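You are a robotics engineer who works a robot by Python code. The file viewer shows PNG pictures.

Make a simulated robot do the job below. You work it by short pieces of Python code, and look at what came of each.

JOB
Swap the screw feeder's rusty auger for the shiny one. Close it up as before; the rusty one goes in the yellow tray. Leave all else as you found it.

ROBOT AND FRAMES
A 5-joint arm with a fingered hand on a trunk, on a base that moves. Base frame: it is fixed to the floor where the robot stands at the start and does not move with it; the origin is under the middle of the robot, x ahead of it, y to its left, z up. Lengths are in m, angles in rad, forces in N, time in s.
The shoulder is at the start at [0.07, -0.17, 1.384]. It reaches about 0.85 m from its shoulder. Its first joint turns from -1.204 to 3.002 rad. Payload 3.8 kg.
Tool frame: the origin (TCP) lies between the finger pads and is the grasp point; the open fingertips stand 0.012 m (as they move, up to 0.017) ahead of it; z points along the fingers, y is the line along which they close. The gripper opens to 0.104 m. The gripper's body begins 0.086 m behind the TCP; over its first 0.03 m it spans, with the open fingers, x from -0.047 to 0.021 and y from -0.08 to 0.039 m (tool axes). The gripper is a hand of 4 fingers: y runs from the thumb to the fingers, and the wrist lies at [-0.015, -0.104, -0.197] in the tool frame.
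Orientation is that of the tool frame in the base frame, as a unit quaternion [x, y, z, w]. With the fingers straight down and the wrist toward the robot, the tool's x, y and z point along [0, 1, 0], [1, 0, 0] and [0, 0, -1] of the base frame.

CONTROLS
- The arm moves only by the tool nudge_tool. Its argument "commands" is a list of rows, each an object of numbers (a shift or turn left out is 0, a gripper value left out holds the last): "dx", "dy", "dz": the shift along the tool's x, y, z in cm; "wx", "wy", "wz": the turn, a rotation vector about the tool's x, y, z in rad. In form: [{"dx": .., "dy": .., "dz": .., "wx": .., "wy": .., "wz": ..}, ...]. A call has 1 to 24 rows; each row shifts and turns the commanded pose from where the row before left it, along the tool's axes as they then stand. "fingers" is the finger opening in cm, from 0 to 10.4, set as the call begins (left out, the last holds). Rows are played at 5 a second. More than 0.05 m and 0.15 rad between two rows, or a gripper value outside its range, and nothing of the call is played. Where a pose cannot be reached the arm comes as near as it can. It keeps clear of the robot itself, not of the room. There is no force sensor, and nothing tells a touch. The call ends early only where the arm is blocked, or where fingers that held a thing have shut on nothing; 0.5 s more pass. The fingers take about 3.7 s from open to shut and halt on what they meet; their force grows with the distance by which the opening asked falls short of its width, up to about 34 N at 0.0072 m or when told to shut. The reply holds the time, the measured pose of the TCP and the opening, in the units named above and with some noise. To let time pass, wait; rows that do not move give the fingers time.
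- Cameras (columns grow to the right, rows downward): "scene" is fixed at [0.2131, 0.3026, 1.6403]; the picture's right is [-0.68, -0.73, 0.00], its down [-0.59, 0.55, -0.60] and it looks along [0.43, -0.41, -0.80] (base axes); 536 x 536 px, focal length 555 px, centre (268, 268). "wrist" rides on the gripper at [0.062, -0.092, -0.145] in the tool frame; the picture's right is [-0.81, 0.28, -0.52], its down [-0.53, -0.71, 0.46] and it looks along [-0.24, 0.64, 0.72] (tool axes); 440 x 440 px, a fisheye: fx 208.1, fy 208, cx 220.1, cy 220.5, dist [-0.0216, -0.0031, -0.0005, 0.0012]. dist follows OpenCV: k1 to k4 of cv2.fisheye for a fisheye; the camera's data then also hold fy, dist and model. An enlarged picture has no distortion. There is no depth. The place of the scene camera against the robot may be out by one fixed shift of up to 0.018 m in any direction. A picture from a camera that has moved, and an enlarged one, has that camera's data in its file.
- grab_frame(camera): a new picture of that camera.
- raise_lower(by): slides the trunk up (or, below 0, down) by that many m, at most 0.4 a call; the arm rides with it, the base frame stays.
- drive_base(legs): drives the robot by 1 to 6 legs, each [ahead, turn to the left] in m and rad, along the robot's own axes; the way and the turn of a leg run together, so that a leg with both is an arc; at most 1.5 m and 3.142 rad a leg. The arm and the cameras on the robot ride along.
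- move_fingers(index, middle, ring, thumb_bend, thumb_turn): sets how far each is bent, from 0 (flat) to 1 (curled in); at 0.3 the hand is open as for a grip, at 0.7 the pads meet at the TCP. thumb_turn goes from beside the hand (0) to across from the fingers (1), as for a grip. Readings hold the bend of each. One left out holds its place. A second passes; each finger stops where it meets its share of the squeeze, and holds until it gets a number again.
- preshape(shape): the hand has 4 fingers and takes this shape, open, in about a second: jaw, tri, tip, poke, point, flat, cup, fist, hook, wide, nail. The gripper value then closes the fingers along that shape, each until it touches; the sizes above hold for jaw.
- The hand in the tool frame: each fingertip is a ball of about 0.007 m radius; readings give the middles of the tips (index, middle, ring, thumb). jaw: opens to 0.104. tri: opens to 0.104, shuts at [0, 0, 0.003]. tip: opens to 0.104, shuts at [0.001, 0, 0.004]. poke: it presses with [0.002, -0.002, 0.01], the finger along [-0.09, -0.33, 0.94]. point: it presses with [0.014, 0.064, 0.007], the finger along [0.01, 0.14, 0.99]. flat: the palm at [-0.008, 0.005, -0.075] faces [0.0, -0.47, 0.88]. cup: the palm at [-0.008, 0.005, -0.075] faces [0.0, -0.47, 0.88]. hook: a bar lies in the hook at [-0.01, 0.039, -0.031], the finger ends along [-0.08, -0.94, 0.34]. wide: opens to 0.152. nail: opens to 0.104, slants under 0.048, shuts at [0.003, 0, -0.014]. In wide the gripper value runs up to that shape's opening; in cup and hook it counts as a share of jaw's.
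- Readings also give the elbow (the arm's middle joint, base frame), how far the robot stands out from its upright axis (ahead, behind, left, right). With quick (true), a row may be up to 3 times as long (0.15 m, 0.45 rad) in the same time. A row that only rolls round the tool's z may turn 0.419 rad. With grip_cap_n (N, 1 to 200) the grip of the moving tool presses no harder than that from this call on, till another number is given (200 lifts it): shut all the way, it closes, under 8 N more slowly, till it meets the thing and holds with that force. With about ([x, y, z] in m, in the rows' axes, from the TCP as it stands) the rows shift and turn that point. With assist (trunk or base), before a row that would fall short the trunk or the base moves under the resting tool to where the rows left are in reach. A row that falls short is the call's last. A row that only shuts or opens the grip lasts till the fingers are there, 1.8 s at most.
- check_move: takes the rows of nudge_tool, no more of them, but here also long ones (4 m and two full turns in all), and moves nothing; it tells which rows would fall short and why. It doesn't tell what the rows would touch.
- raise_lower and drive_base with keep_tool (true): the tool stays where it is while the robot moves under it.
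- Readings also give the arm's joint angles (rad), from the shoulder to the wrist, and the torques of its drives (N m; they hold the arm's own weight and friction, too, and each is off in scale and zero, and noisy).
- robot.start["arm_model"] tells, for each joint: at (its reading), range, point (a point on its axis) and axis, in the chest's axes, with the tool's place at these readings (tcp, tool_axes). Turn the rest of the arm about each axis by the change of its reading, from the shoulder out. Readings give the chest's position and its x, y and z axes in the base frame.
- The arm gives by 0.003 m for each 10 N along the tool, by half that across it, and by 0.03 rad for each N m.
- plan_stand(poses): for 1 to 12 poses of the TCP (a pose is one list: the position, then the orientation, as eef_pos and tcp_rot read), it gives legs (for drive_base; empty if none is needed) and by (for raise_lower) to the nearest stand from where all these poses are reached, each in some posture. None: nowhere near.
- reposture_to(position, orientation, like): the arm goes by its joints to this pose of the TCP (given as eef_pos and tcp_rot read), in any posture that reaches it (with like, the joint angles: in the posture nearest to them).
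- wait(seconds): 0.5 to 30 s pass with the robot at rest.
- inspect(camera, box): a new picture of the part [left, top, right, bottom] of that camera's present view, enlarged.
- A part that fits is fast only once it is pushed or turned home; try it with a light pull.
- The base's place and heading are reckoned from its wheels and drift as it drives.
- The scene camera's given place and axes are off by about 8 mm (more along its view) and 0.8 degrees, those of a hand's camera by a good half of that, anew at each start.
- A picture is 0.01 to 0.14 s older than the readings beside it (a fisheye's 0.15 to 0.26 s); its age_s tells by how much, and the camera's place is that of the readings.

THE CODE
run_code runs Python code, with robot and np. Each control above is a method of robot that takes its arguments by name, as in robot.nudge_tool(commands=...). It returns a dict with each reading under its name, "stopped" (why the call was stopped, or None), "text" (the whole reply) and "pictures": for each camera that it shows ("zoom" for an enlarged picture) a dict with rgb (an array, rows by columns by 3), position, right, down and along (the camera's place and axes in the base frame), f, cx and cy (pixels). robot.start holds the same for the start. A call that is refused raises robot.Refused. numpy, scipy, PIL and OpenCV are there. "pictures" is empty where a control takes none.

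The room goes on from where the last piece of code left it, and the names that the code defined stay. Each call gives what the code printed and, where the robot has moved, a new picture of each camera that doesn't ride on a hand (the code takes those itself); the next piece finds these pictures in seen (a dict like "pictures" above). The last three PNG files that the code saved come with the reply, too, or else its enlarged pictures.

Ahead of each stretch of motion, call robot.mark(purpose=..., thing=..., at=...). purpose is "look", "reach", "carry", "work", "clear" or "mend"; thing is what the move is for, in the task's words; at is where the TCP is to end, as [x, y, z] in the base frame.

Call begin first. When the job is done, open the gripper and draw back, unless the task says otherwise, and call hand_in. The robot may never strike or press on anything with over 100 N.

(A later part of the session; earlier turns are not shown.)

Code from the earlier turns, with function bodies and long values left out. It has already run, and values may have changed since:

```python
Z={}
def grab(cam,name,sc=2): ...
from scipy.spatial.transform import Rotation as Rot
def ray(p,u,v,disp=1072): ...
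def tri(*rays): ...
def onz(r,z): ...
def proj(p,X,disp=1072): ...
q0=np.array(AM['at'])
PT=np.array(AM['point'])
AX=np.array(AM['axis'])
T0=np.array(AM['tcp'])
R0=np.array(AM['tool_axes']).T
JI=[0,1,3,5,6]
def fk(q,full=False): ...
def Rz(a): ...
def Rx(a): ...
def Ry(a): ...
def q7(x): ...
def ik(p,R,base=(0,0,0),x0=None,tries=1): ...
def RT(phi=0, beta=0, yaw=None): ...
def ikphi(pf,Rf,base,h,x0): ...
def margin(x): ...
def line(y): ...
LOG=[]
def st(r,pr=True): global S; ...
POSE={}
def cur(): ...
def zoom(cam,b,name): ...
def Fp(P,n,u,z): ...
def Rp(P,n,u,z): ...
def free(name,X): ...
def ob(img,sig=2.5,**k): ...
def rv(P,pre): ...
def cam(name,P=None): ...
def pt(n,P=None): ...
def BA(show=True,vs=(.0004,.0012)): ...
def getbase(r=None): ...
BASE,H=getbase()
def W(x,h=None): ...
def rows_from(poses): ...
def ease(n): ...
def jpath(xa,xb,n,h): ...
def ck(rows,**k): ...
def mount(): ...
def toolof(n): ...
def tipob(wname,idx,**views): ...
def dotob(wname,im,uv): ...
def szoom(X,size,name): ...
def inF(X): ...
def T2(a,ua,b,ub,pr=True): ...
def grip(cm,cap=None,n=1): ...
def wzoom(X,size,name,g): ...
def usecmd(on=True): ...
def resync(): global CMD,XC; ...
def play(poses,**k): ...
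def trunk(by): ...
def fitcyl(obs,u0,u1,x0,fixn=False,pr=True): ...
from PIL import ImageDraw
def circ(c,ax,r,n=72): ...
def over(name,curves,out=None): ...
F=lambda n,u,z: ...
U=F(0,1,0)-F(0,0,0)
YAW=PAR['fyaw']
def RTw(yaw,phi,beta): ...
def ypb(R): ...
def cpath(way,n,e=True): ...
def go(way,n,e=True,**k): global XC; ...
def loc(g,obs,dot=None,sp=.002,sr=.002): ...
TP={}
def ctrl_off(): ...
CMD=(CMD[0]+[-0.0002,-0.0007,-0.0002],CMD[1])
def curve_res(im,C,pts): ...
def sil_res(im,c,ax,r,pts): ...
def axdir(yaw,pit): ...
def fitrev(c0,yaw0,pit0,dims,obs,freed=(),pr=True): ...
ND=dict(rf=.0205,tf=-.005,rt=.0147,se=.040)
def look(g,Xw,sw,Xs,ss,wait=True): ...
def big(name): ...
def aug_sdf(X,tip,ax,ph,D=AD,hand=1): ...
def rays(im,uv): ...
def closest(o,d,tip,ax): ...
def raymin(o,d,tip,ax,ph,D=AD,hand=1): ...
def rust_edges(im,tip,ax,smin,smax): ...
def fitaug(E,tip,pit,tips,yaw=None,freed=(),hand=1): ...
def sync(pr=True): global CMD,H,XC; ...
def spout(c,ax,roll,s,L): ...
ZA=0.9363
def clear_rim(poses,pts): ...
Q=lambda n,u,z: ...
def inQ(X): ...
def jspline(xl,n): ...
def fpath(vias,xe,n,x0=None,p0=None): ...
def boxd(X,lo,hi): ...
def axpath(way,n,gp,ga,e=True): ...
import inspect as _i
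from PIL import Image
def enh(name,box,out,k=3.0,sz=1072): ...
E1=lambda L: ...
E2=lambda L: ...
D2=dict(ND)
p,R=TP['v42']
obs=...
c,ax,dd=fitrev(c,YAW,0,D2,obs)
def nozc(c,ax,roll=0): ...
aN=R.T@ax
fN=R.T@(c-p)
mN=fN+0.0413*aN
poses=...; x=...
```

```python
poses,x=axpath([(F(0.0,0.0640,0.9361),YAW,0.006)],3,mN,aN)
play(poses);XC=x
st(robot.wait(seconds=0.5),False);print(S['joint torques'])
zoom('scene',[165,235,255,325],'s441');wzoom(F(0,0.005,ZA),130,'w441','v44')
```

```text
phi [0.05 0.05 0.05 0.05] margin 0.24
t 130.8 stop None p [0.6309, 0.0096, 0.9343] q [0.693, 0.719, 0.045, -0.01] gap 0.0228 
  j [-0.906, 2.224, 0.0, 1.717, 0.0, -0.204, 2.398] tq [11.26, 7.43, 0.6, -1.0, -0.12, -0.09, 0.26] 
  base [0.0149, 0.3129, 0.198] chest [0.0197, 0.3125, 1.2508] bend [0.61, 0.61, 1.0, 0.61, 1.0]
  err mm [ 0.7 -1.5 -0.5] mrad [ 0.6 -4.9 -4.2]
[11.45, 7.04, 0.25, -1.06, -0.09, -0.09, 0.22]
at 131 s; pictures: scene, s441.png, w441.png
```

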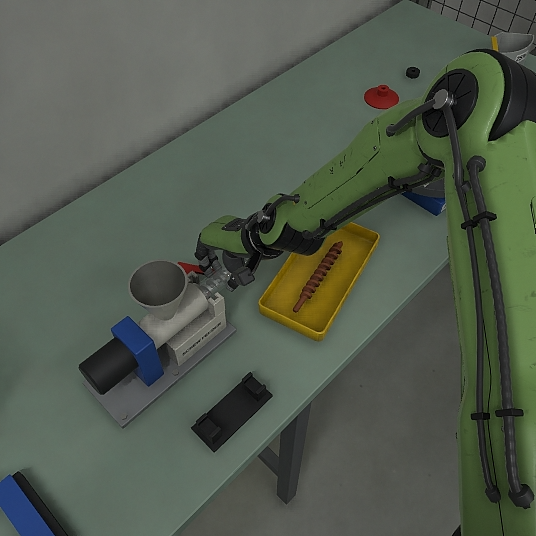

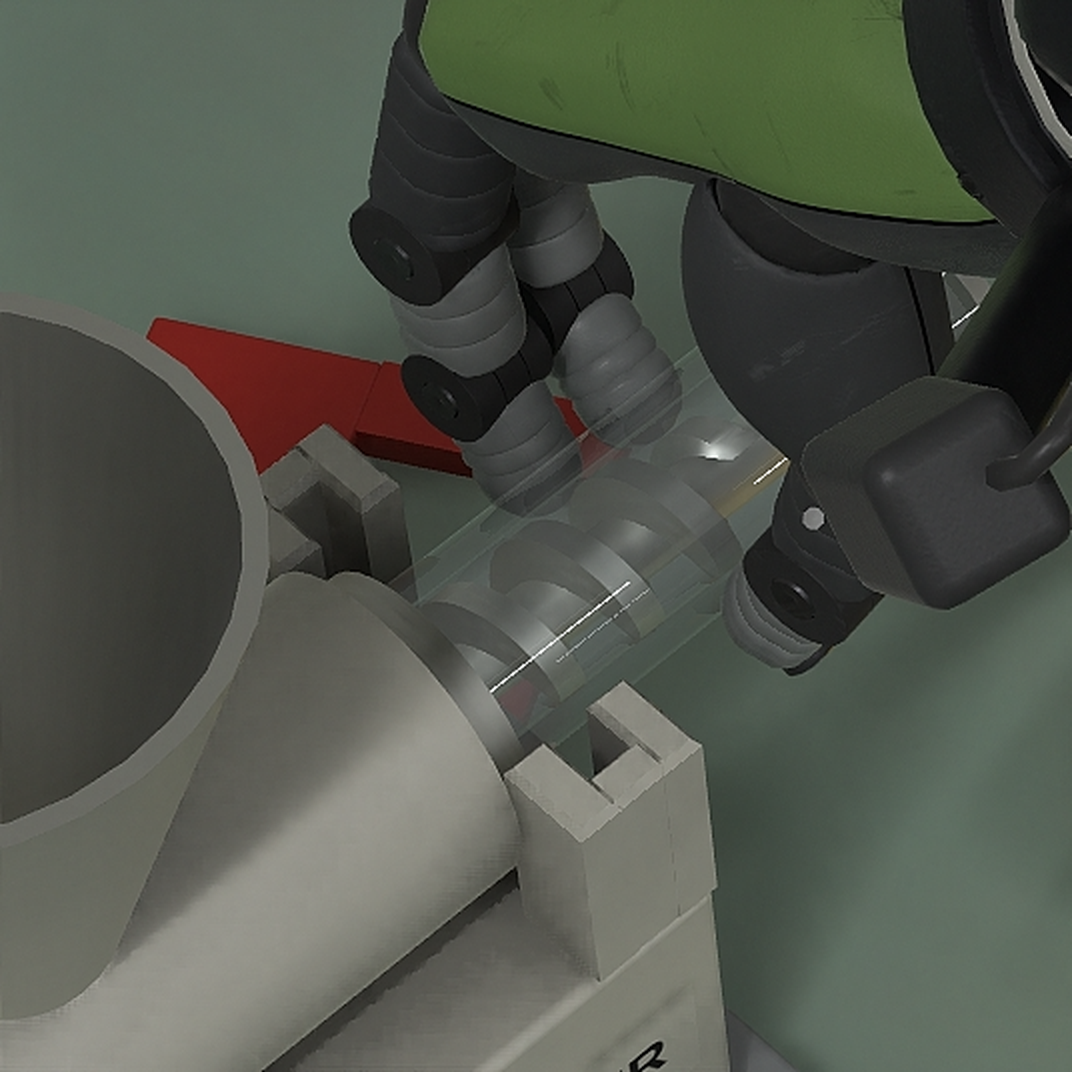

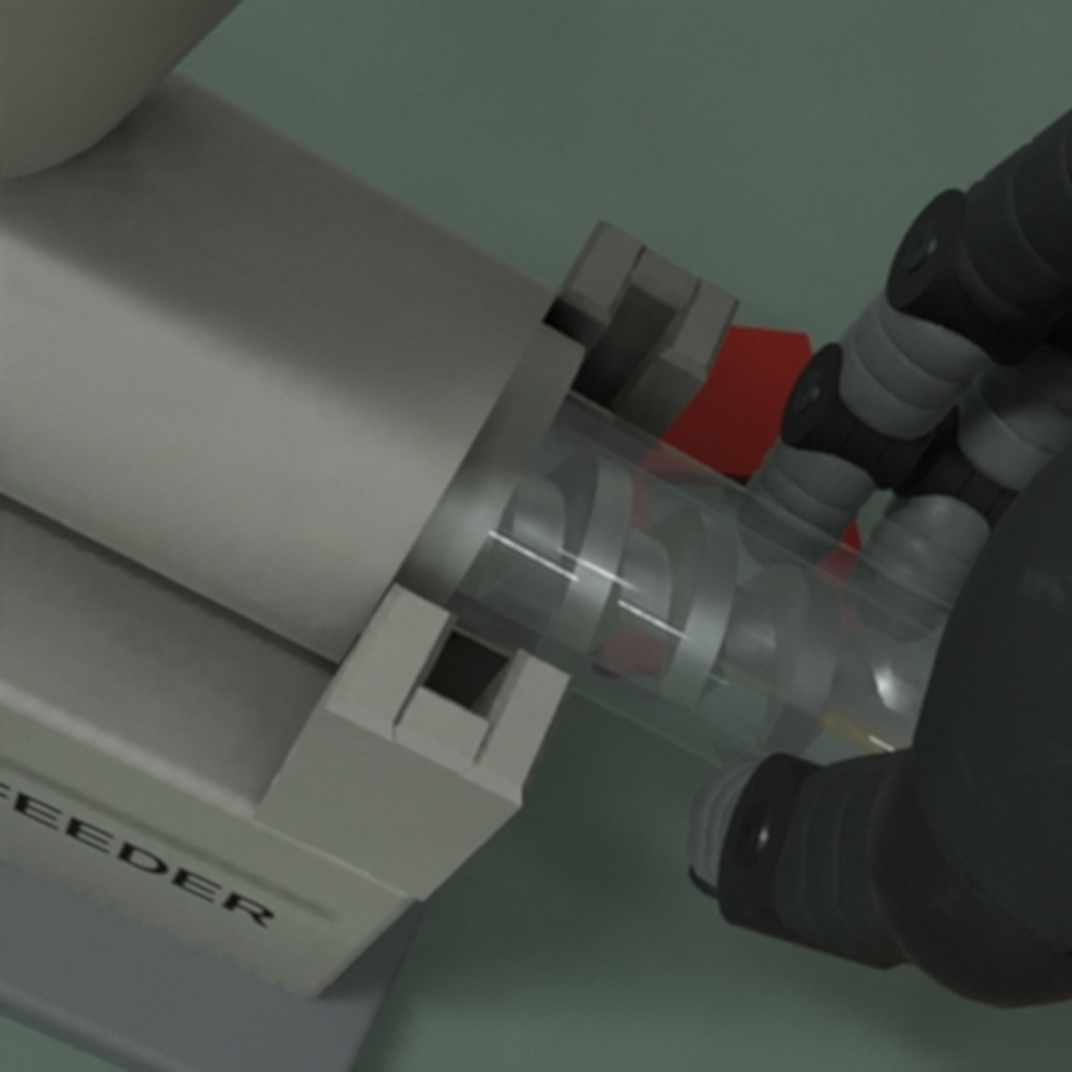

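```python
robot.mark(purpose='clear',thing='nozzle',at=[float(v) for v in CMD[0]+[0,0,0.08]])
grip(4.6)
zoom('scene',[165,235,255,325],'s451');wzoom(F(0,0.005,ZA),130,'w451','v45')
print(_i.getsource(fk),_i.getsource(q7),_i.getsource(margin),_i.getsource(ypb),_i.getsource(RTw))
import json
print(robot.start['arm_model'])
print(robot.start['stands out'])
```

```text
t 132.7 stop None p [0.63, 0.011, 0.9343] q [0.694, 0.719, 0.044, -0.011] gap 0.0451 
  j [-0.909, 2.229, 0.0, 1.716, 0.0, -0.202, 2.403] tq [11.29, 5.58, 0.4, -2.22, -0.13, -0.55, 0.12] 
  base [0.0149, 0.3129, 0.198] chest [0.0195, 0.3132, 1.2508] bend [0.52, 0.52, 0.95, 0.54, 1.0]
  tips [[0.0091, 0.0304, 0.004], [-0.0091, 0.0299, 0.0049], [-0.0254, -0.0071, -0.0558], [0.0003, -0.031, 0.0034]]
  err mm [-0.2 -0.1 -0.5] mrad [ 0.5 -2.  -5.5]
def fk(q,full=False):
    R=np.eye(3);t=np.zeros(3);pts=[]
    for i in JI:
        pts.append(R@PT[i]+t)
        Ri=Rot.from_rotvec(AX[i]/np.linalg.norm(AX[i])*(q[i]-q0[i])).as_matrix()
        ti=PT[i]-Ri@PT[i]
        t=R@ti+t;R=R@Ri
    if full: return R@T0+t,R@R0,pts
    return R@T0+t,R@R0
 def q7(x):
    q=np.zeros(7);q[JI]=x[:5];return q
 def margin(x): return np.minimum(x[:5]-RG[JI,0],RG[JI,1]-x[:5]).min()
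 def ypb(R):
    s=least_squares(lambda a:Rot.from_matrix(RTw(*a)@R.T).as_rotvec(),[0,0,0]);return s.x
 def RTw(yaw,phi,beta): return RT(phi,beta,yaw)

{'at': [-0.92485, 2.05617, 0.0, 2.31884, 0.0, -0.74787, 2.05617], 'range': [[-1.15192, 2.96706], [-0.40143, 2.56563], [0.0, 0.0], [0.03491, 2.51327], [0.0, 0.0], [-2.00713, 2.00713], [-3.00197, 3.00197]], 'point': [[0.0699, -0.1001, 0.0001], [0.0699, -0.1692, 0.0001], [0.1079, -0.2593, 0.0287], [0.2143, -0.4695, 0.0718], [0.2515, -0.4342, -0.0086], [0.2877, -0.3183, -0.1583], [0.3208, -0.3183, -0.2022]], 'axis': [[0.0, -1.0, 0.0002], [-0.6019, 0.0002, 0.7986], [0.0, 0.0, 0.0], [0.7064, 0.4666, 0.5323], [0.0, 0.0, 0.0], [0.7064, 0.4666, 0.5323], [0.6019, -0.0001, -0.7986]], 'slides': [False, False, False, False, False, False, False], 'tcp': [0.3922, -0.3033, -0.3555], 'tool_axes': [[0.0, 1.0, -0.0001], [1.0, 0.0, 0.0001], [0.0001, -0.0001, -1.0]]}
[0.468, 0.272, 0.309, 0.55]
at 133 s; pictures: scene, s451.png, w451.png
```

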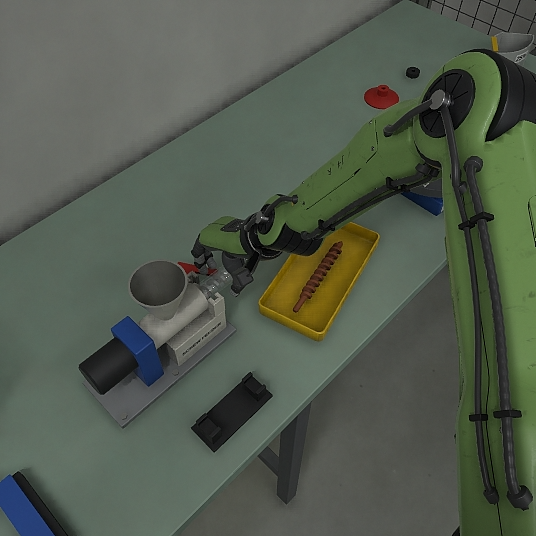

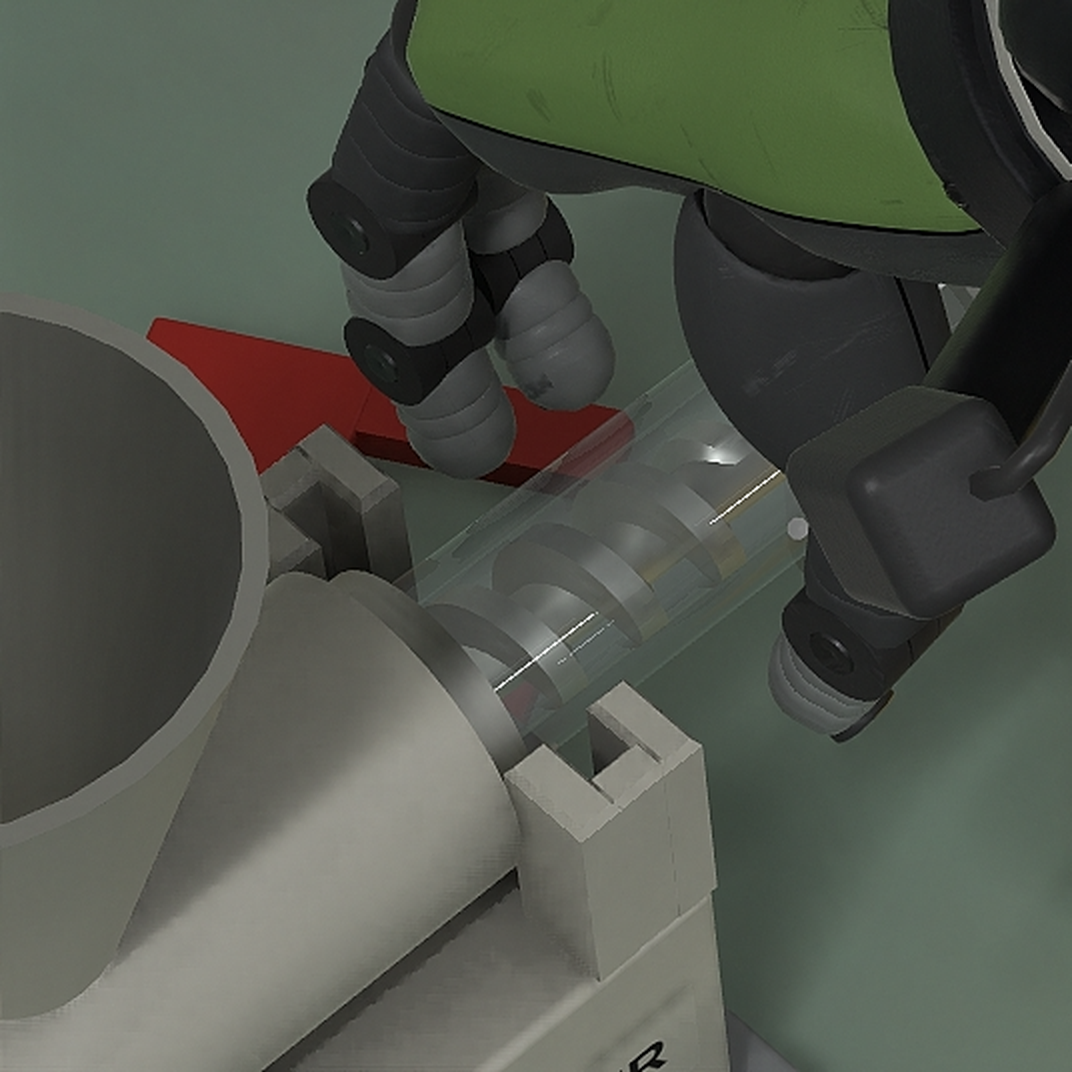

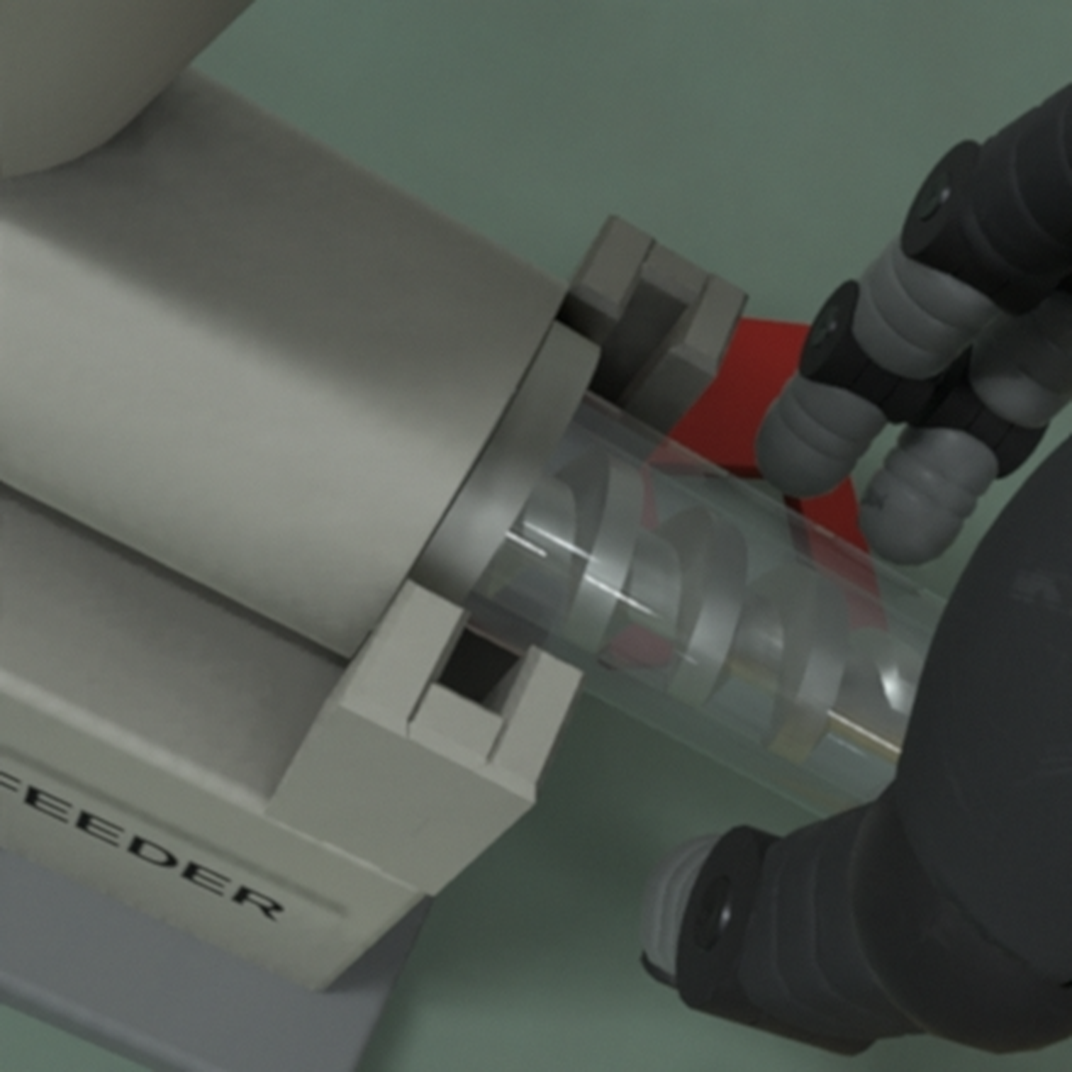

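```python
def fkv(Qs):
    n=len(Qs);R=np.tile(np.eye(3),(n,1,1));t=np.zeros((n,3));pts=[]
    for k,i in enumerate(JI):
        pts.append(R@PT[i]+t)
        Ri=Rot.from_rotvec(np.outer(Qs[:,k]-q0[i],AX[i]/np.linalg.norm(AX[i]))).as_matrix()
        ti=PT[i]-Ri@PT[i]
        t=np.einsum('nij,nj->ni',R,ti)+t;R=R@Ri
    return R@T0+t,R@R0,pts
import time
t0=time.time()
def sols(p,R,base,tries=12):
    return [x for x in ik(p,R,base,XC,tries=tries)]
Pt=np.array([0.724,0.025,0.853])
for b in [BASE,(0.12,0.333,0.2)]:
    print('base',b)
    for yaw in [-1.01,-0.8,-0.6,-0.4,-0.2,0,0.2,0.4,0.56]:
        o=[]
        for beta in [-0.6,-0.35,0,0.35]:
            s=sols(np.array([0.71,-0.01,0.853]),RT(0,beta,yaw),b,5)
            o.append([(round(float(margin(x)),2),round(float(x[5]),2)) for x in s])
        print(' yaw',yaw,o)
    for beta in [0.8,1.0,1.2,1.4,1.57]:
        s=sols(F(0.022,0.01,0.97),RT(0,beta),b,8);print(' ins',beta,[x.round(2) for x in s])
print(time.time()-t0)
print(onz(cam('s0'),(287*2,500*2),0))
```

```text
base (0.0193, 0.3131, np.float64(0.20145507746868807))
 yaw -1.01 [[], [], [], [(0.89, 1.29), (0.01, 0.88)]]
 yaw -0.8 [[], [], [], [(0.0, 0.77)]]
 yaw -0.6 [[], [], [(0.85, 1.31), (0.07, 0.93)], [(0.08, 0.7)]]
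 yaw -0.4 [[], [], [(0.03, 0.83)], [(0.25, 0.67)]]
 yaw -0.2 [[], [], [(0.07, 0.76)], [(0.17, 1.06)]]
 yaw 0 [[], [(0.8, 1.36), (0.07, 0.86)], [(0.07, 1.15), (0.2, 0.71)], [(0.25, 0.98)]]
 yaw 0.2 [[(0.78, 1.2), (0.14, 0.88)], [(0.07, 0.75)], [(0.17, 1.09)], []]
 yaw 0.4 [[(0.09, 0.73)], [(0.09, 1.15), (0.18, 0.69)], [(0.18, 1.02)], []]
 yaw 0.56 [[(0.1, 1.14), (0.17, 0.66)], [(0.16, 1.1), (0.14, 0.67)], [], []]
 ins 0.8 []
 ins 1.0 []
 ins 1.2 []
 ins 1.4 []
 ins 1.57 []
base (0.12, 0.333, 0.2)
 yaw -1.01 [[], [], [(0.27, 1.21)], [(0.94, 1.37)]]
 yaw -0.8 [[], [], [(0.7, 1.32)], []]
 yaw -0.6 [[], [], [(0.86, 1.43)], [(0.0, 1.22)]]
 yaw -0.4 [[], [(0.33, 1.19)], [], [(0.24, 1.19)]]
 yaw -0.2 [[], [(0.79, 1.31)], [], [(0.31, 1.18), (0.03, 0.6)]]
 yaw 0 [[(0.44, 1.16)], [(0.83, 1.44)], [(0.13, 1.21)], [(0.35, 1.16)]]
 yaw 0.2 [[(0.85, 1.29)], [], [(0.23, 1.19)], [(0.39, 1.13)]]
 yaw 0.4 [[(0.05, 1.21), (0.8, 1.47)], [(0.18, 1.2)], [(0.29, 1.17), (0.05, 0.64)], [(0.42, 1.09)]]
 yaw 0.56 [[(0.27, 1.17)], [(0.28, 1.18)], [(0.32, 1.15)], [(0.46, 1.04)]]
 ins 0.8 [array([-0.65,  1.63,  1.65,  0.4 ,  2.33,  1.27])]
 ins 1.0 [array([-0.56,  1.55,  1.58,  0.59,  2.42,  1.24]), array([ 0.06,  2.27,  1.16,  1.23, -2.95,  0.74])]
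 ins 1.2 [array([-0.47,  1.46,  1.51,  0.75,  2.52,  1.21]), array([ 0.14,  2.12,  1.28,  1.12, -2.88,  0.76])]
 ins 1.4 [array([-0.38,  1.36,  1.47,  0.86,  2.63,  1.18]), array([ 0.22,  1.98,  1.37,  1.03, -2.8 ,  0.76])]
 ins 1.57 [array([-0.3 ,  1.27,  1.43,  0.94,  2.72,  1.16]), array([ 0.3 ,  1.87,  1.43,  0.94, -2.72,  0.75])]
7.153943777084351
Traceback (most recent call last):
  File "code105", line 25, in <module>
    print(onz(cam('s0'),(287*2,500*2),0))
          ~~~^^^^^^^^^^^^^^^^^^^^^^^^^^^
TypeError: onz() takes 2 positional arguments but 3 were given
at 133 s; pictures: none, as the robot has not moved
```

```python
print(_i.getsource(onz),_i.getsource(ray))
def hb(x): return x
res={}
t0=time.time()
for name,p,R in [('P3 b0',[0.715,-0.007,0.853],RT(0,0,2.13)),('P3 b.2',[0.715,-0.007,0.853],RT(0,0.2,2.13)),('I2 g.2',F(0.022,0.01,0.97),RT(0,-1.37,YAW+np.pi)),('P4',[0.724,0.025,0.853],RT(0,0,0.56-np.pi))]:
    print(name)
    for bx in [0.1]:
        for by in [-0.3,-0.15,0,0.15,0.3]:
            o=[]
            for th in [-0.4,0,0.4,0.8,1.2]:
                s=ik(p,R,(bx,by,th),XC,tries=5)
                o.append([(round(float(margin(x)),2),round(float(x[5]),2)) for x in s if x[5]>0.95])
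            print('  ',bx,by,o)
print(time.time()-t0)
```

```text
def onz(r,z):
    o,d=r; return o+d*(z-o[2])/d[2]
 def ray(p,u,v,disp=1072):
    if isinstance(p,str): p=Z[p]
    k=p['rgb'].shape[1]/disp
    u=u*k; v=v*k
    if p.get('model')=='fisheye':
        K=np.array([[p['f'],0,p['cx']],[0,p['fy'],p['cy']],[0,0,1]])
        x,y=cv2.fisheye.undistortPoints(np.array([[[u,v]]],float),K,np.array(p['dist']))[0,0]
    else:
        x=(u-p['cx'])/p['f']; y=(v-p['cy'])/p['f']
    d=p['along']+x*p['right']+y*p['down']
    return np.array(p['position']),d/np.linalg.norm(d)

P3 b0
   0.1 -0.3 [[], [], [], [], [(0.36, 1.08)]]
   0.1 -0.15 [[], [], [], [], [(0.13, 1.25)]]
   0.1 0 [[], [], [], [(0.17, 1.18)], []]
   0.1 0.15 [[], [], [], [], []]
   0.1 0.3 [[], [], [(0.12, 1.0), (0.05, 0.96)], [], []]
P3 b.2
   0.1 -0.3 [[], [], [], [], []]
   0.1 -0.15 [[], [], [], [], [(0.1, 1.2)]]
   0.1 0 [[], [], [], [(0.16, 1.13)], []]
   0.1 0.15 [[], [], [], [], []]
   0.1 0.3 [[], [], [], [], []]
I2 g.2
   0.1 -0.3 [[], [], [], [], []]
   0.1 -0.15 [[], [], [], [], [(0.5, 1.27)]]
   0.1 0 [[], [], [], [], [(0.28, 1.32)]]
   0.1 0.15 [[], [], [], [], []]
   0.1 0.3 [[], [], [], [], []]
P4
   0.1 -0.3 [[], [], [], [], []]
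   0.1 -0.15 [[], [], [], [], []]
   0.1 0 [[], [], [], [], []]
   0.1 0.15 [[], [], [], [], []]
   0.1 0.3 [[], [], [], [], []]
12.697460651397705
at 133 s; pictures: none, as the robot has not moved
```

View /workdir/runs/start0

```text
303M	/workdir/runs/start0
676K	/workdir/runs/start0/dbg.png
460K	/workdir/runs/start0/e1.png
284K	/workdir/runs/start0/e2.png
4.0K	/workdir/runs/start0/now.json
67M	/workdir/runs/start0/pics
4.0K	/workdir/runs/start0/pics/000_scene.json
348K	/workdir/runs/start0/pics/000_scene.png
4.0K	/workdir/runs/start0/pics/000_wrist.json
220K	/workdir/runs/start0/pics/000_wrist.png
4.0K	/workdir/runs/start0/pics/001_scene.json
348K	/workdir/runs/start0/pics/001_scene.png
4.0K	/workdir/runs/start0/pics/002_zoom.json
344K	/workdir/runs/start0/pics/002_zoom.png
4.0K	/workdir/runs/start0/pics/003_zoom.json
324K	/workdir/runs/start0/pics/003_zoom.png
4.0K	/workdir/runs/start0/pics/004_zoom.json
328K	/workdir/runs/start0/pics/004_zoom.png
4.0K	/workdir/runs/start0/pics/005_wrist.json
216K	/workdir/runs/start0/pics/005_wrist.png
4.0K	/workdir/runs/start0/pics/006_zoom.json
328K	/workdir/runs/start0/pics/006_zoom.png
4.0K	/workdir/runs/start0/pics/007_zoom.json
304K	/workdir/runs/start0/pics/007_zoom.png
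4.0K	/workdir/runs/start0/pics/008_zoom.json
240K	/workdir/runs/start0/pics/008_zoom.png
4.0K	/workdir/runs/start0/pics/009_zoom.json
228K	/workdir/runs/start0/pics/009_zoom.png
4.0K	/workdir/runs/start0/pics/010_zoom.json
316K	/workdir/runs/start0/pics/010_zoom.png
4.0K	/workdir/runs/start0/pics/017_scene.json
344K	/workdir/runs/start0/pics/017_scene.png
4.0K	/workdir/runs/start0/pics/018_zoom.json
332K	/workdir/runs/start0/pics/018_zoom.png
4.0K	/workdir/runs/start0/pics/019_zoom.json
316K	/workdir/runs/start0/pics/019_zoom.png
4.0K	/workdir/runs/start0/pics/020_zoom.json
348K	/workdir/runs/start0/pics/020_zoom.png
4.0K	/workdir/runs/start0/pics/021_zoom.json
236K	/workdir/runs/start0/pics/021_zoom.png
4.0K	/workdir/runs/start0/pics/022_zoom.json
220K	/workdir/runs/start0/pics/022_zoom.png
4.0K	/workdir/runs/start0/pics/023_zoom.json
284K	/workdir/runs/start0/pics/023_zoom.png
4.0K	/workdir/runs/start0/pics/024_zoom.json
200K	/workdir/runs/start0/pics/024_zoom.png
4.0K	/workdir/runs/start0/pics/026_wrist.json
228K	/workdir/runs/start0/pics/026_wrist.png
4.0K	/workdir/runs/start0/pics/027_scene.json
356K	/workdir/runs/start0/pics/027_scene.png
4.0K	/workdir/runs/start0/pics/028_zoom.json
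204K	/workdir/runs/start0/pics/028_zoom.png
4.0K	/workdir/runs/start0/pics/029_zoom.json
216K	/workdir/runs/start0/pics/029_zoom.png
4.0K	/workdir/runs/start0/pics/030_zoom.json
216K	/workdir/runs/start0/pics/030_zoom.png
4.0K	/workdir/runs/start0/pics/031_zoom.json
296K	/workdir/runs/start0/pics/031_zoom.png
4.0K	/workdir/runs/start0/pics/032_zoom.json
304K	/workdir/runs/start0/pics/032_zoom.png
4.0K	/workdir/runs/start0/pics/033_zoom.json
348K	/workdir/runs/start0/pics/033_zoom.png
4.0K	/workdir/runs/start0/pics/044_scene.json
356K	/workdir/runs/start0/pics/044_scene.png
4.0K	/workdir/runs/start0/pics/048_wrist.json
224K	/workdir/runs/start0/pics/048_wrist.png
4.0K	/workdir/runs/start0/pics/049_scene.json
356K	/workdir/runs/start0/pics/049_scene.png
4.0K	/workdir/runs/start0/pics/050_zoom.json
216K	/workdir/runs/start0/pics/050_zoom.png
4.0K	/workdir/runs/start0/pics/051_zoom.json
212K	/workdir/runs/start0/pics/051_zoom.png
4.0K	/workdir/runs/start0/pics/052_zoom.json
208K	/workdir/runs/start0/pics/052_zoom.png
4.0K	/workdir/runs/start0/pics/053_zoom.json
356K	/workdir/runs/start0/pics/053_zoom.png
4.0K	/workdir/runs/start0/pics/054_zoom.json
188K	/workdir/runs/start0/pics/054_zoom.png
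4.0K	/workdir/runs/start0/pics/057_wrist.json
228K	/workdir/runs/start0/pics/057_wrist.png
4.0K	/workdir/runs/start0/pics/058_zoom.json
204K	/workdir/runs/start0/pics/058_zoom.png
4.0K	/workdir/runs/start0/pics/059_wrist.json
216K	/workdir/runs/start0/pics/059_wrist.png
4.0K	/workdir/runs/start0/pics/060_zoom.json
208K	/workdir/runs/start0/pics/060_zoom.png
4.0K	/workdir/runs/start0/pics/061_zoom.json
328K	/workdir/runs/start0/pics/061_zoom.png
4.0K	/workdir/runs/start0/pics/062_scene.json
360K	/workdir/runs/start0/pics/062_scene.png
4.0K	/workdir/runs/start0/pics/064_wrist.json
220K	/workdir/runs/start0/pics/064_wrist.png
4.0K	/workdir/runs/start0/pics/065_zoom.json
204K	/workdir/runs/start0/pics/065_zoom.png
4.0K	/workdir/runs/start0/pics/066_wrist.json
220K	/workdir/runs/start0/pics/066_wrist.png
4.0K	/workdir/runs/start0/pics/067_zoom.json
212K	/workdir/runs/start0/pics/067_zoom.png
4.0K	/workdir/runs/start0/pics/068_zoom.json
348K	/workdir/runs/start0/pics/068_zoom.png
4.0K	/workdir/runs/start0/pics/069_scene.json
360K	/workdir/runs/start0/pics/069_scene.png
4.0K	/workdir/runs/start0/pics/071_scene.json
360K	/workdir/runs/start0/pics/071_scene.png
4.0K	/workdir/runs/start0/pics/073_wrist.json
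224K	/workdir/runs/start0/pics/073_wrist.png
4.0K	/workdir/runs/start0/pics/074_zoom.json
216K	/workdir/runs/start0/pics/074_zoom.png
4.0K	/workdir/runs/start0/pics/075_zoom.json
348K	/workdir/runs/start0/pics/075_zoom.png
4.0K	/workdir/runs/start0/pics/076_scene.json
360K	/workdir/runs/start0/pics/076_scene.png
4.0K	/workdir/runs/start0/pics/078_wrist.json
224K	/workdir/runs/start0/pics/078_wrist.png
4.0K	/workdir/runs/start0/pics/079_zoom.json
208K	/workdir/runs/start0/pics/079_zoom.png
4.0K	/workdir/runs/start0/pics/080_zoom.json
340K	/workdir/runs/start0/pics/080_zoom.png
4.0K	/workdir/runs/start0/pics/081_scene.json
364K	/workdir/runs/start0/pics/081_scene.png
4.0K	/workdir/runs/start0/pics/085_wrist.json
204K	/workdir/runs/start0/pics/085_wrist.png
4.0K	/workdir/runs/start0/pics/086_zoom.json
200K	/workdir/runs/start0/pics/086_zoom.png
4.0K	/workdir/runs/start0/pics/087_zoom.json
316K	/workdir/runs/start0/pics/087_zoom.png
4.0K	/workdir/runs/start0/pics/088_wrist.json
212K	/workdir/runs/start0/pics/088_wrist.png
4.0K	/workdir/runs/start0/pics/089_zoom.json
204K	/workdir/runs/start0/pics/089_zoom.png
4.0K	/workdir/runs/start0/pics/090_scene.json
368K	/workdir/runs/start0/pics/090_scene.png
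4.0K	/workdir/runs/start0/pics/092_wrist.json
208K	/workdir/runs/start0/pics/092_wrist.png
4.0K	/workdir/runs/start0/pics/093_wrist.json
204K	/workdir/runs/start0/pics/093_wrist.png
4.0K	/workdir/runs/start0/pics/094_zoom.json
196K	/workdir/runs/start0/pics/094_zoom.png
4.0K	/workdir/runs/start0/pics/095_zoom.json
324K	/workdir/runs/start0/pics/095_zoom.png
4.0K	/workdir/runs/start0/pics/096_scene.json
368K	/workdir/runs/start0/pics/096_scene.png
4.0K	/workdir/runs/start0/pics/097_wrist.json
212K	/workdir/runs/start0/pics/097_wrist.png
4.0K	/workdir/runs/start0/pics/098_zoom.json
208K	/workdir/runs/start0/pics/098_zoom.png
4.0K	/workdir/runs/start0/pics/103_wrist.json
216K	/workdir/runs/start0/pics/103_wrist.png
4.0K	/workdir/runs/start0/pics/104_zoom.json
216K	/workdir/runs/start0/pics/104_zoom.png
4.0K	/workdir/runs/start0/pics/105_zoom.json
352K	/workdir/runs/start0/pics/105_zoom.png
4.0K	/workdir/runs/start0/pics/106_scene.json
360K	/workdir/runs/start0/pics/106_scene.png
4.0K	/workdir/runs/start0/pics/108_scene.json
360K	/workdir/runs/start0/pics/108_scene.png
4.0K	/workdir/runs/start0/pics/110_wrist.json
216K	/workdir/runs/start0/pics/110_wrist.png
4.0K	/workdir/runs/start0/pics/111_zoom.json
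212K	/workdir/runs/start0/pics/111_zoom.png
4.0K	/workdir/runs/start0/pics/112_zoom.json
352K	/workdir/runs/start0/pics/112_zoom.png
4.0K	/workdir/runs/start0/pics/113_scene.json
360K	/workdir/runs/start0/pics/113_scene.png
4.0K	/workdir/runs/start0/pics/116_wrist.json
220K	/workdir/runs/start0/pics/116_wrist.png
4.0K	/workdir/runs/start0/pics/117_zoom.json
212K	/workdir/runs/start0/pics/117_zoom.png
4.0K	/workdir/runs/start0/pics/118_zoom.json
348K	/workdir/runs/start0/pics/118_zoom.png
4.0K	/workdir/runs/start0/pics/119_scene.json
360K	/workdir/runs/start0/pics/119_scene.png
4.0K	/workdir/runs/start0/pics/122_wrist.json
212K	/workdir/runs/start0/pics/122_wrist.png
4.0K	/workdir/runs/start0/pics/123_zoom.json
216K	/workdir/runs/start0/pics/123_zoom.png
4.0K	/workdir/runs/start0/pics/124_zoom.json
348K	/workdir/runs/start0/pics/124_zoom.png
4.0K	/workdir/runs/start0/pics/125_scene.json
360K	/workdir/runs/start0/pics/125_scene.png
4.0K	/workdir/runs/start0/pics/128_wrist.json
212K	/workdir/runs/start0/pics/128_wrist.png
4.0K	/workdir/runs/start0/pics/129_zoom.json
216K	/workdir/runs/start0/pics/129_zoom.png
4.0K	/workdir/runs/start0/pics/130_zoom.json
348K	/workdir/runs/start0/pics/130_zoom.png
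4.0K	/workdir/runs/start0/pics/131_scene.json
360K	/workdir/runs/start0/pics/131_scene.png
4.0K	/workdir/runs/start0/pics/134_wrist.json
216K	/workdir/runs/start0/pics/134_wrist.png
4.0K	/workdir/runs/start0/pics/135_zoom.json
212K	/workdir/runs/start0/pics/135_zoom.png
4.0K	/workdir/runs/start0/pics/136_zoom.json
336K	/workdir/runs/start0/pics/136_zoom.png
4.0K	/workdir/runs/start0/pics/137_scene.json
< truncated lines 196-431 >
196K	/workdir/runs/start0/pics/418_zoom.png
4.0K	/workdir/runs/start0/pics/419_zoom.json
336K	/workdir/runs/start0/pics/419_zoom.png
4.0K	/workdir/runs/start0/pics/420_scene.json
364K	/workdir/runs/start0/pics/420_scene.png
4.0K	/workdir/runs/start0/pics/435_zoom.json
336K	/workdir/runs/start0/pics/435_zoom.png
4.0K	/workdir/runs/start0/pics/436_wrist.json
216K	/workdir/runs/start0/pics/436_wrist.png
4.0K	/workdir/runs/start0/pics/437_zoom.json
208K	/workdir/runs/start0/pics/437_zoom.png
4.0K	/workdir/runs/start0/pics/438_wrist.json
212K	/workdir/runs/start0/pics/438_wrist.png
4.0K	/workdir/runs/start0/pics/439_zoom.json
212K	/workdir/runs/start0/pics/439_zoom.png
4.0K	/workdir/runs/start0/pics/440_scene.json
356K	/workdir/runs/start0/pics/440_scene.png
4.0K	/workdir/runs/start0/pics/441_zoom.json
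356K	/workdir/runs/start0/pics/441_zoom.png
4.0K	/workdir/runs/start0/pics/445_zoom.json
340K	/workdir/runs/start0/pics/445_zoom.png
4.0K	/workdir/runs/start0/pics/446_wrist.json
220K	/workdir/runs/start0/pics/446_wrist.png
4.0K	/workdir/runs/start0/pics/447_zoom.json
212K	/workdir/runs/start0/pics/447_zoom.png
4.0K	/workdir/runs/start0/pics/448_scene.json
356K	/workdir/runs/start0/pics/448_scene.png
4.0K	/workdir/runs/start0/pics/452_zoom.json
340K	/workdir/runs/start0/pics/452_zoom.png
4.0K	/workdir/runs/start0/pics/453_wrist.json
216K	/workdir/runs/start0/pics/453_wrist.png
4.0K	/workdir/runs/start0/pics/454_zoom.json
212K	/workdir/runs/start0/pics/454_zoom.png
4.0K	/workdir/runs/start0/pics/455_scene.json
356K	/workdir/runs/start0/pics/455_scene.png
4.0K	/workdir/runs/start0/pics/459_zoom.json
344K	/workdir/runs/start0/pics/459_zoom.png
4.0K	/workdir/runs/start0/pics/460_wrist.json
224K	/workdir/runs/start0/pics/460_wrist.png
4.0K	/workdir/runs/start0/pics/461_zoom.json
208K	/workdir/runs/start0/pics/461_zoom.png
4.0K	/workdir/runs/start0/pics/462_scene.json
356K	/workdir/runs/start0/pics/462_scene.png
4.0K	/workdir/runs/start0/pics/464_zoom.json
344K	/workdir/runs/start0/pics/464_zoom.png
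4.0K	/workdir/runs/start0/pics/465_wrist.json
220K	/workdir/runs/start0/pics/465_wrist.png
4.0K	/workdir/runs/start0/pics/466_zoom.json
216K	/workdir/runs/start0/pics/466_zoom.png
4.0K	/workdir/runs/start0/pics/467_scene.json
360K	/workdir/runs/start0/pics/467_scene.png
0	/workdir/runs/start0/printed.txt
776K	/workdir/runs/start0/s1.png
880K	/workdir/runs/start0/s101.png
892K	/workdir/runs/start0/s101_o.png
640K	/workdir/runs/start0/s11.png
880K	/workdir/runs/start0/s111.png
684K	/workdir/runs/start0/s12.png
868K	/workdir/runs/start0/s121.png
908K	/workdir/runs/start0/s13.png
812K	/workdir/runs/start0/s131.png
832K	/workdir/runs/start0/s132.png
832K	/workdir/runs/start0/s142.png
860K	/workdir/runs/start0/s151.png
836K	/workdir/runs/start0/s161.png
824K	/workdir/runs/start0/s171.png
840K	/workdir/runs/start0/s181.png
816K	/workdir/runs/start0/s191.png
668K	/workdir/runs/start0/s2.png
788K	/workdir/runs/start0/s201.png
928K	/workdir/runs/start0/s21.png
796K	/workdir/runs/start0/s211.png
852K	/workdir/runs/start0/s221.png
856K	/workdir/runs/start0/s231.png
816K	/workdir/runs/start0/s241.png
888K	/workdir/runs/start0/s251.png
840K	/workdir/runs/start0/s261.png
872K	/workdir/runs/start0/s271.png
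856K	/workdir/runs/start0/s281.png
952K	/workdir/runs/start0/s291.png
700K	/workdir/runs/start0/s3.png
928K	/workdir/runs/start0/s301.png
784K	/workdir/runs/start0/s31.png
864K	/workdir/runs/start0/s311.png
872K	/workdir/runs/start0/s321.png
880K	/workdir/runs/start0/s331.png
872K	/workdir/runs/start0/s341.png
880K	/workdir/runs/start0/s351.png
880K	/workdir/runs/start0/s361.png
888K	/workdir/runs/start0/s371.png
780K	/workdir/runs/start0/s381.png
788K	/workdir/runs/start0/s381_o.png
760K	/workdir/runs/start0/s382.png
840K	/workdir/runs/start0/s391.png
808K	/workdir/runs/start0/s4.png
832K	/workdir/runs/start0/s401.png
888K	/workdir/runs/start0/s41.png
820K	/workdir/runs/start0/s411.png
828K	/workdir/runs/start0/s411_o.png
912K	/workdir/runs/start0/s412.png
856K	/workdir/runs/start0/s421.png
868K	/workdir/runs/start0/s421_o.png
872K	/workdir/runs/start0/s431.png
876K	/workdir/runs/start0/s441.png
880K	/workdir/runs/start0/s451.png
684K	/workdir/runs/start0/s5.png
880K	/workdir/runs/start0/s51.png
876K	/workdir/runs/start0/s6.png
844K	/workdir/runs/start0/s61.png
592K	/workdir/runs/start0/s7.png
728K	/workdir/runs/start0/s71.png
788K	/workdir/runs/start0/s72.png
800K	/workdir/runs/start0/s72_o.png
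912K	/workdir/runs/start0/s81.png
912K	/workdir/runs/start0/s91.png
872K	/workdir/runs/start0/t1.png
628K	/workdir/runs/start0/t2.png
788K	/workdir/runs/start0/t3.png
480K	/workdir/runs/start0/w0.png
752K	/workdir/runs/start0/w1.png
516K	/workdir/runs/start0/w10.png
624K	/workdir/runs/start0/w101.png
640K	/workdir/runs/start0/w101_o.png
568K	/workdir/runs/start0/w11.png
648K	/workdir/runs/start0/w111.png
632K	/workdir/runs/start0/w12.png
648K	/workdir/runs/start0/w121.png
652K	/workdir/runs/start0/w13.png
452K	/workdir/runs/start0/w130.png
620K	/workdir/runs/start0/w131.png
608K	/workdir/runs/start0/w141.png
624K	/workdir/runs/start0/w151.png
632K	/workdir/runs/start0/w161.png
596K	/workdir/runs/start0/w171.png
604K	/workdir/runs/start0/w172.png
644K	/workdir/runs/start0/w172b.png
608K	/workdir/runs/start0/w181.png
620K	/workdir/runs/start0/w191.png
704K	/workdir/runs/start0/w2.png
500K	/workdir/runs/start0/w20.png
596K	/workdir/runs/start0/w201.png
636K	/workdir/runs/start0/w21.png
584K	/workdir/runs/start0/w211.png
620K	/workdir/runs/start0/w22.png
576K	/workdir/runs/start0/w221.png
624K	/workdir/runs/start0/w23.png
576K	/workdir/runs/start0/w231.png
524K	/workdir/runs/start0/w24.png
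592K	/workdir/runs/start0/w251.png
600K	/workdir/runs/start0/w261.png
620K	/workdir/runs/start0/w271.png
640K	/workdir/runs/start0/w281.png
640K	/workdir/runs/start0/w291.png
728K	/workdir/runs/start0/w3.png
652K	/workdir/runs/start0/w301.png
596K	/workdir/runs/start0/w31.png
620K	/workdir/runs/start0/w311.png
616K	/workdir/runs/start0/w32.png
600K	/workdir/runs/start0/w321.png
608K	/workdir/runs/start0/w331.png
628K	/workdir/runs/start0/w341.png
616K	/workdir/runs/start0/w351.png
608K	/workdir/runs/start0/w361.png
616K	/workdir/runs/start0/w371.png
544K	/workdir/runs/start0/w381.png
552K	/workdir/runs/start0/w381_o.png
556K	/workdir/runs/start0/w382.png
604K	/workdir/runs/start0/w391.png
692K	/workdir/runs/start0/w4.png
560K	/workdir/runs/start0/w401.png
580K	/workdir/runs/start0/w41.png
612K	/workdir/runs/start0/w411.png
620K	/workdir/runs/start0/w411_o.png
628K	/workdir/runs/start0/w412.png
628K	/workdir/runs/start0/w42.png
628K	/workdir/runs/start0/w421.png
640K	/workdir/runs/start0/w421_o.png
636K	/workdir/runs/start0/w42_o.png
628K	/workdir/runs/start0/w431.png
620K	/workdir/runs/start0/w441.png
652K	/workdir/runs/start0/w451.png
584K	/workdir/runs/start0/w5.png
648K	/workdir/runs/start0/w52.png
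612K	/workdir/runs/start0/w62.png
448K	/workdir/runs/start0/w70.png
608K	/workdir/runs/start0/w71.png
576K	/workdir/runs/start0/w72.png
544K	/workdir/runs/start0/w73.png
624K	/workdir/runs/start0/w74.png
640K	/workdir/runs/start0/w74_o.png
652K	/workdir/runs/start0/w81.png
620K	/workdir/runs/start0/w91.png
328K	/workdir/runs/start0/za.png
304K	/workdir/runs/start0/zb.png
316K	/workdir/runs/start0/zc.png
```

```python
def mont(names,out,sz=536,nc=3):
    nr=-(-len(names)//nc);M=Image.new('RGB',(sz*nc,sz*nr))
    for i,n in enumerate(names):
        im=Image.fromarray(Z[n]['rgb']).resize((sz,sz),Image.LANCZOS);ImageDraw.Draw(im).text((4,4),n+' t=%s gap=%s'%(POSE[n]['time_s'],POSE[n]['finger_gap']) if n in POSE else n,fill='#ff0');M.paste(im,(sz*(i%nc),sz*(i//nc)))
    M.save(out+'.png')
mont(['w41','w52','w62','s41','s51','s61'],'m1')
for l in LOG[:22]: print(l['time_s'],l['eef_pos'],l['finger_gap'],l['shape'],l['bend'],l['fingertips'])
```

```text
10.4 [0.4649, 0.0952, 1.0279] 0.1037 jaw [0.3, 0.3, 0.3, 0.3, 0.97] [[0.0054, 0.0584, 0.0026], [-0.011, 0.0587, 0.0039], [-0.0274, 0.0591, 0.0001], [0.0001, -0.0588, 0.0024]]
11.3 [0.464, 0.0929, 1.0289] 0.1037 tip [0.31, 0.92, 0.93, 0.3, 0.97] [[-0.0006, 0.0574, 0.0035], [-0.0081, -0.0029, -0.0465], [-0.0249, -0.0081, -0.0512], [0.0001, -0.0588, 0.0024]]
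13.0 [0.551, 0.039, 1.0286] 0.0822 tip [0.37, 0.93, 0.95, 0.39, 0.99] [[-0.0001, 0.0491, 0.004], [-0.0084, -0.0026, -0.0477], [-0.0254, -0.0066, -0.0552], [0.0005, -0.0503, 0.0023]]
14.6 [0.6276, 0.0489, 1.091] 0.0822 tip [0.37, 0.93, 0.95, 0.38, 0.98] [[-0.0001, 0.0491, 0.004], [-0.0084, -0.0026, -0.0477], [-0.0254, -0.0066, -0.0552], [0.0005, -0.0503, 0.0023]]
16.4 [0.6275, 0.0488, 0.9792] 0.0822 tip [0.37, 0.93, 0.95, 0.38, 0.98] [[-0.0001, 0.0491, 0.004], [-0.0084, -0.0026, -0.0477], [-0.0254, -0.0066, -0.0552], [0.0005, -0.0503, 0.0023]]
18.9 [0.6275, 0.0485, 0.9788] 0.0493 tip [0.5, 1.0, 1.0, 0.51, 1.0] [[0.0001, 0.0323, 0.0037], [-0.0096, -0.0036, -0.0581], [-0.0254, -0.0058, -0.064], [0.0002, -0.0342, 0.0031]]
20.1 [0.6267, 0.0476, 1.034] 0.0494 tip [0.5, 1.0, 1.0, 0.51, 1.0] [[0.0001, 0.0323, 0.0037], [-0.0089, -0.0018, -0.0584], [-0.0259, -0.0039, -0.066], [0.0002, -0.0342, 0.0031]]
22.1 [0.7221, -0.0453, 1.0911] 0.0097 tip [0.65, 0.93, 0.95, 0.66, 1.0] [[0.0008, 0.0122, 0.0046], [-0.0088, -0.0043, -0.0464], [-0.025, -0.0065, -0.056], [0.0006, -0.0137, 0.0025]]
24.8 [0.7232, -0.0444, 0.9029] 0.0001 tip [0.69, 0.97, 0.99, 0.71, 1.0] [[0.0017, 0.0045, 0.0041], [-0.0088, -0.0045, -0.0537], [-0.0245, -0.0055, -0.0611], [-0.002, -0.0065, 0.002]]
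26.8 [0.7225, -0.0447, 1.0197] 0.0001 tip [0.69, 0.97, 0.99, 0.71, 1.0] [[0.0036, 0.0052, 0.004], [-0.0088, -0.0045, -0.0537], [-0.0245, -0.0055, -0.0611], [0.0005, -0.0057, 0.0018]]
27.6 [0.7225, -0.0444, 1.02] 0.0933 tri [0.32, 0.36, 0.95, 0.34, 0.97] [[0.008, 0.0573, 0.0025], [-0.0083, 0.051, 0.004], [-0.0251, -0.0084, -0.0556], [0.0003, -0.0591, 0.0015]]
30.6 [0.6294, 0.0074, 0.9347] 0.0496 tri [0.51, 0.51, 0.95, 0.51, 1.0] [[0.0093, 0.0324, 0.004], [-0.009, 0.0323, 0.0039], [-0.0253, -0.0068, -0.0549], [-0.0001, -0.0333, 0.0034]]
32.5 [0.6293, 0.0072, 0.9352] 0.0236 tri [0.61, 0.62, 0.99, 0.6, 1.0] [[0.0089, 0.0173, 0.004], [-0.0086, 0.0187, 0.0038], [-0.0251, -0.0065, -0.0622], [0.0001, -0.021, 0.0028]]
34.6 [0.6291, -0.042, 0.9348] 0.0228 tri [0.61, 0.62, 1.0, 0.6, 1.0] [[0.0089, 0.0173, 0.004], [-0.0086, 0.0187, 0.0038], [-0.0256, -0.0049, -0.0653], [0.0001, -0.021, 0.0028]]
35.8 [0.6336, -0.0426, 0.9293] 0.0232 tri [0.61, 0.62, 1.0, 0.6, 1.0] [[0.0089, 0.0173, 0.004], [-0.009, 0.0184, 0.0031], [-0.0262, -0.0044, -0.0644], [0.001, -0.0207, 0.0031]]
37.3 [0.6342, -0.0562, 0.9274] 0.0229 tri [0.61, 0.62, 1.0, 0.6, 1.0] [[0.0089, 0.0173, 0.004], [-0.0084, 0.0182, 0.005], [-0.0262, -0.0044, -0.0644], [-0.0006, -0.0213, 0.0021]]
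39.2 [0.6333, -0.1055, 0.9237] 0.0228 tri [0.61, 0.62, 1.0, 0.6, 1.0] [[0.0089, 0.0173, 0.004], [-0.0084, 0.0182, 0.005], [-0.0262, -0.0044, -0.0644], [-0.0006, -0.0213, 0.0021]]
39.7 [0.6333, -0.1056, 0.9236] 0.0228 tri [0.61, 0.62, 1.0, 0.6, 1.0] [[0.0089, 0.0173, 0.004], [-0.0084, 0.0182, 0.005], [-0.0262, -0.0044, -0.0644], [-0.0006, -0.0213, 0.0021]]
41.4 [0.6375, -0.0803, 0.9283] 0.0231 tri [0.61, 0.62, 1.0, 0.6, 1.0] [[0.0089, 0.0173, 0.004], [-0.0088, 0.0183, 0.0048], [-0.0262, -0.0044, -0.0644], [-0.0006, -0.0213, 0.0021]]
41.9 [0.6374, -0.0804, 0.9285] 0.0231 tri [0.61, 0.62, 1.0, 0.6, 1.0] [[0.0089, 0.0173, 0.004], [-0.0088, 0.0183, 0.0048], [-0.0262, -0.0044, -0.0644], [-0.0006, -0.0213, 0.0021]]
42.7 [0.6356, -0.0817, 0.9232] 0.0232 tri [0.61, 0.62, 1.0, 0.6, 1.0] [[0.0089, 0.0173, 0.004], [-0.0088, 0.0183, 0.0048], [-0.0262, -0.0044, -0.0644], [-0.0006, -0.0213, 0.0021]]
44.4 [0.6356, -0.1105, 0.9219] 0.0233 tri [0.61, 0.62, 1.0, 0.6, 1.0] [[0.0089, 0.0173, 0.004], [-0.0089, 0.0179, 0.004], [-0.0262, -0.0044, -0.0644], [0.0012, -0.0211, 0.0035]]
at 133 s; pictures: m1.png
```

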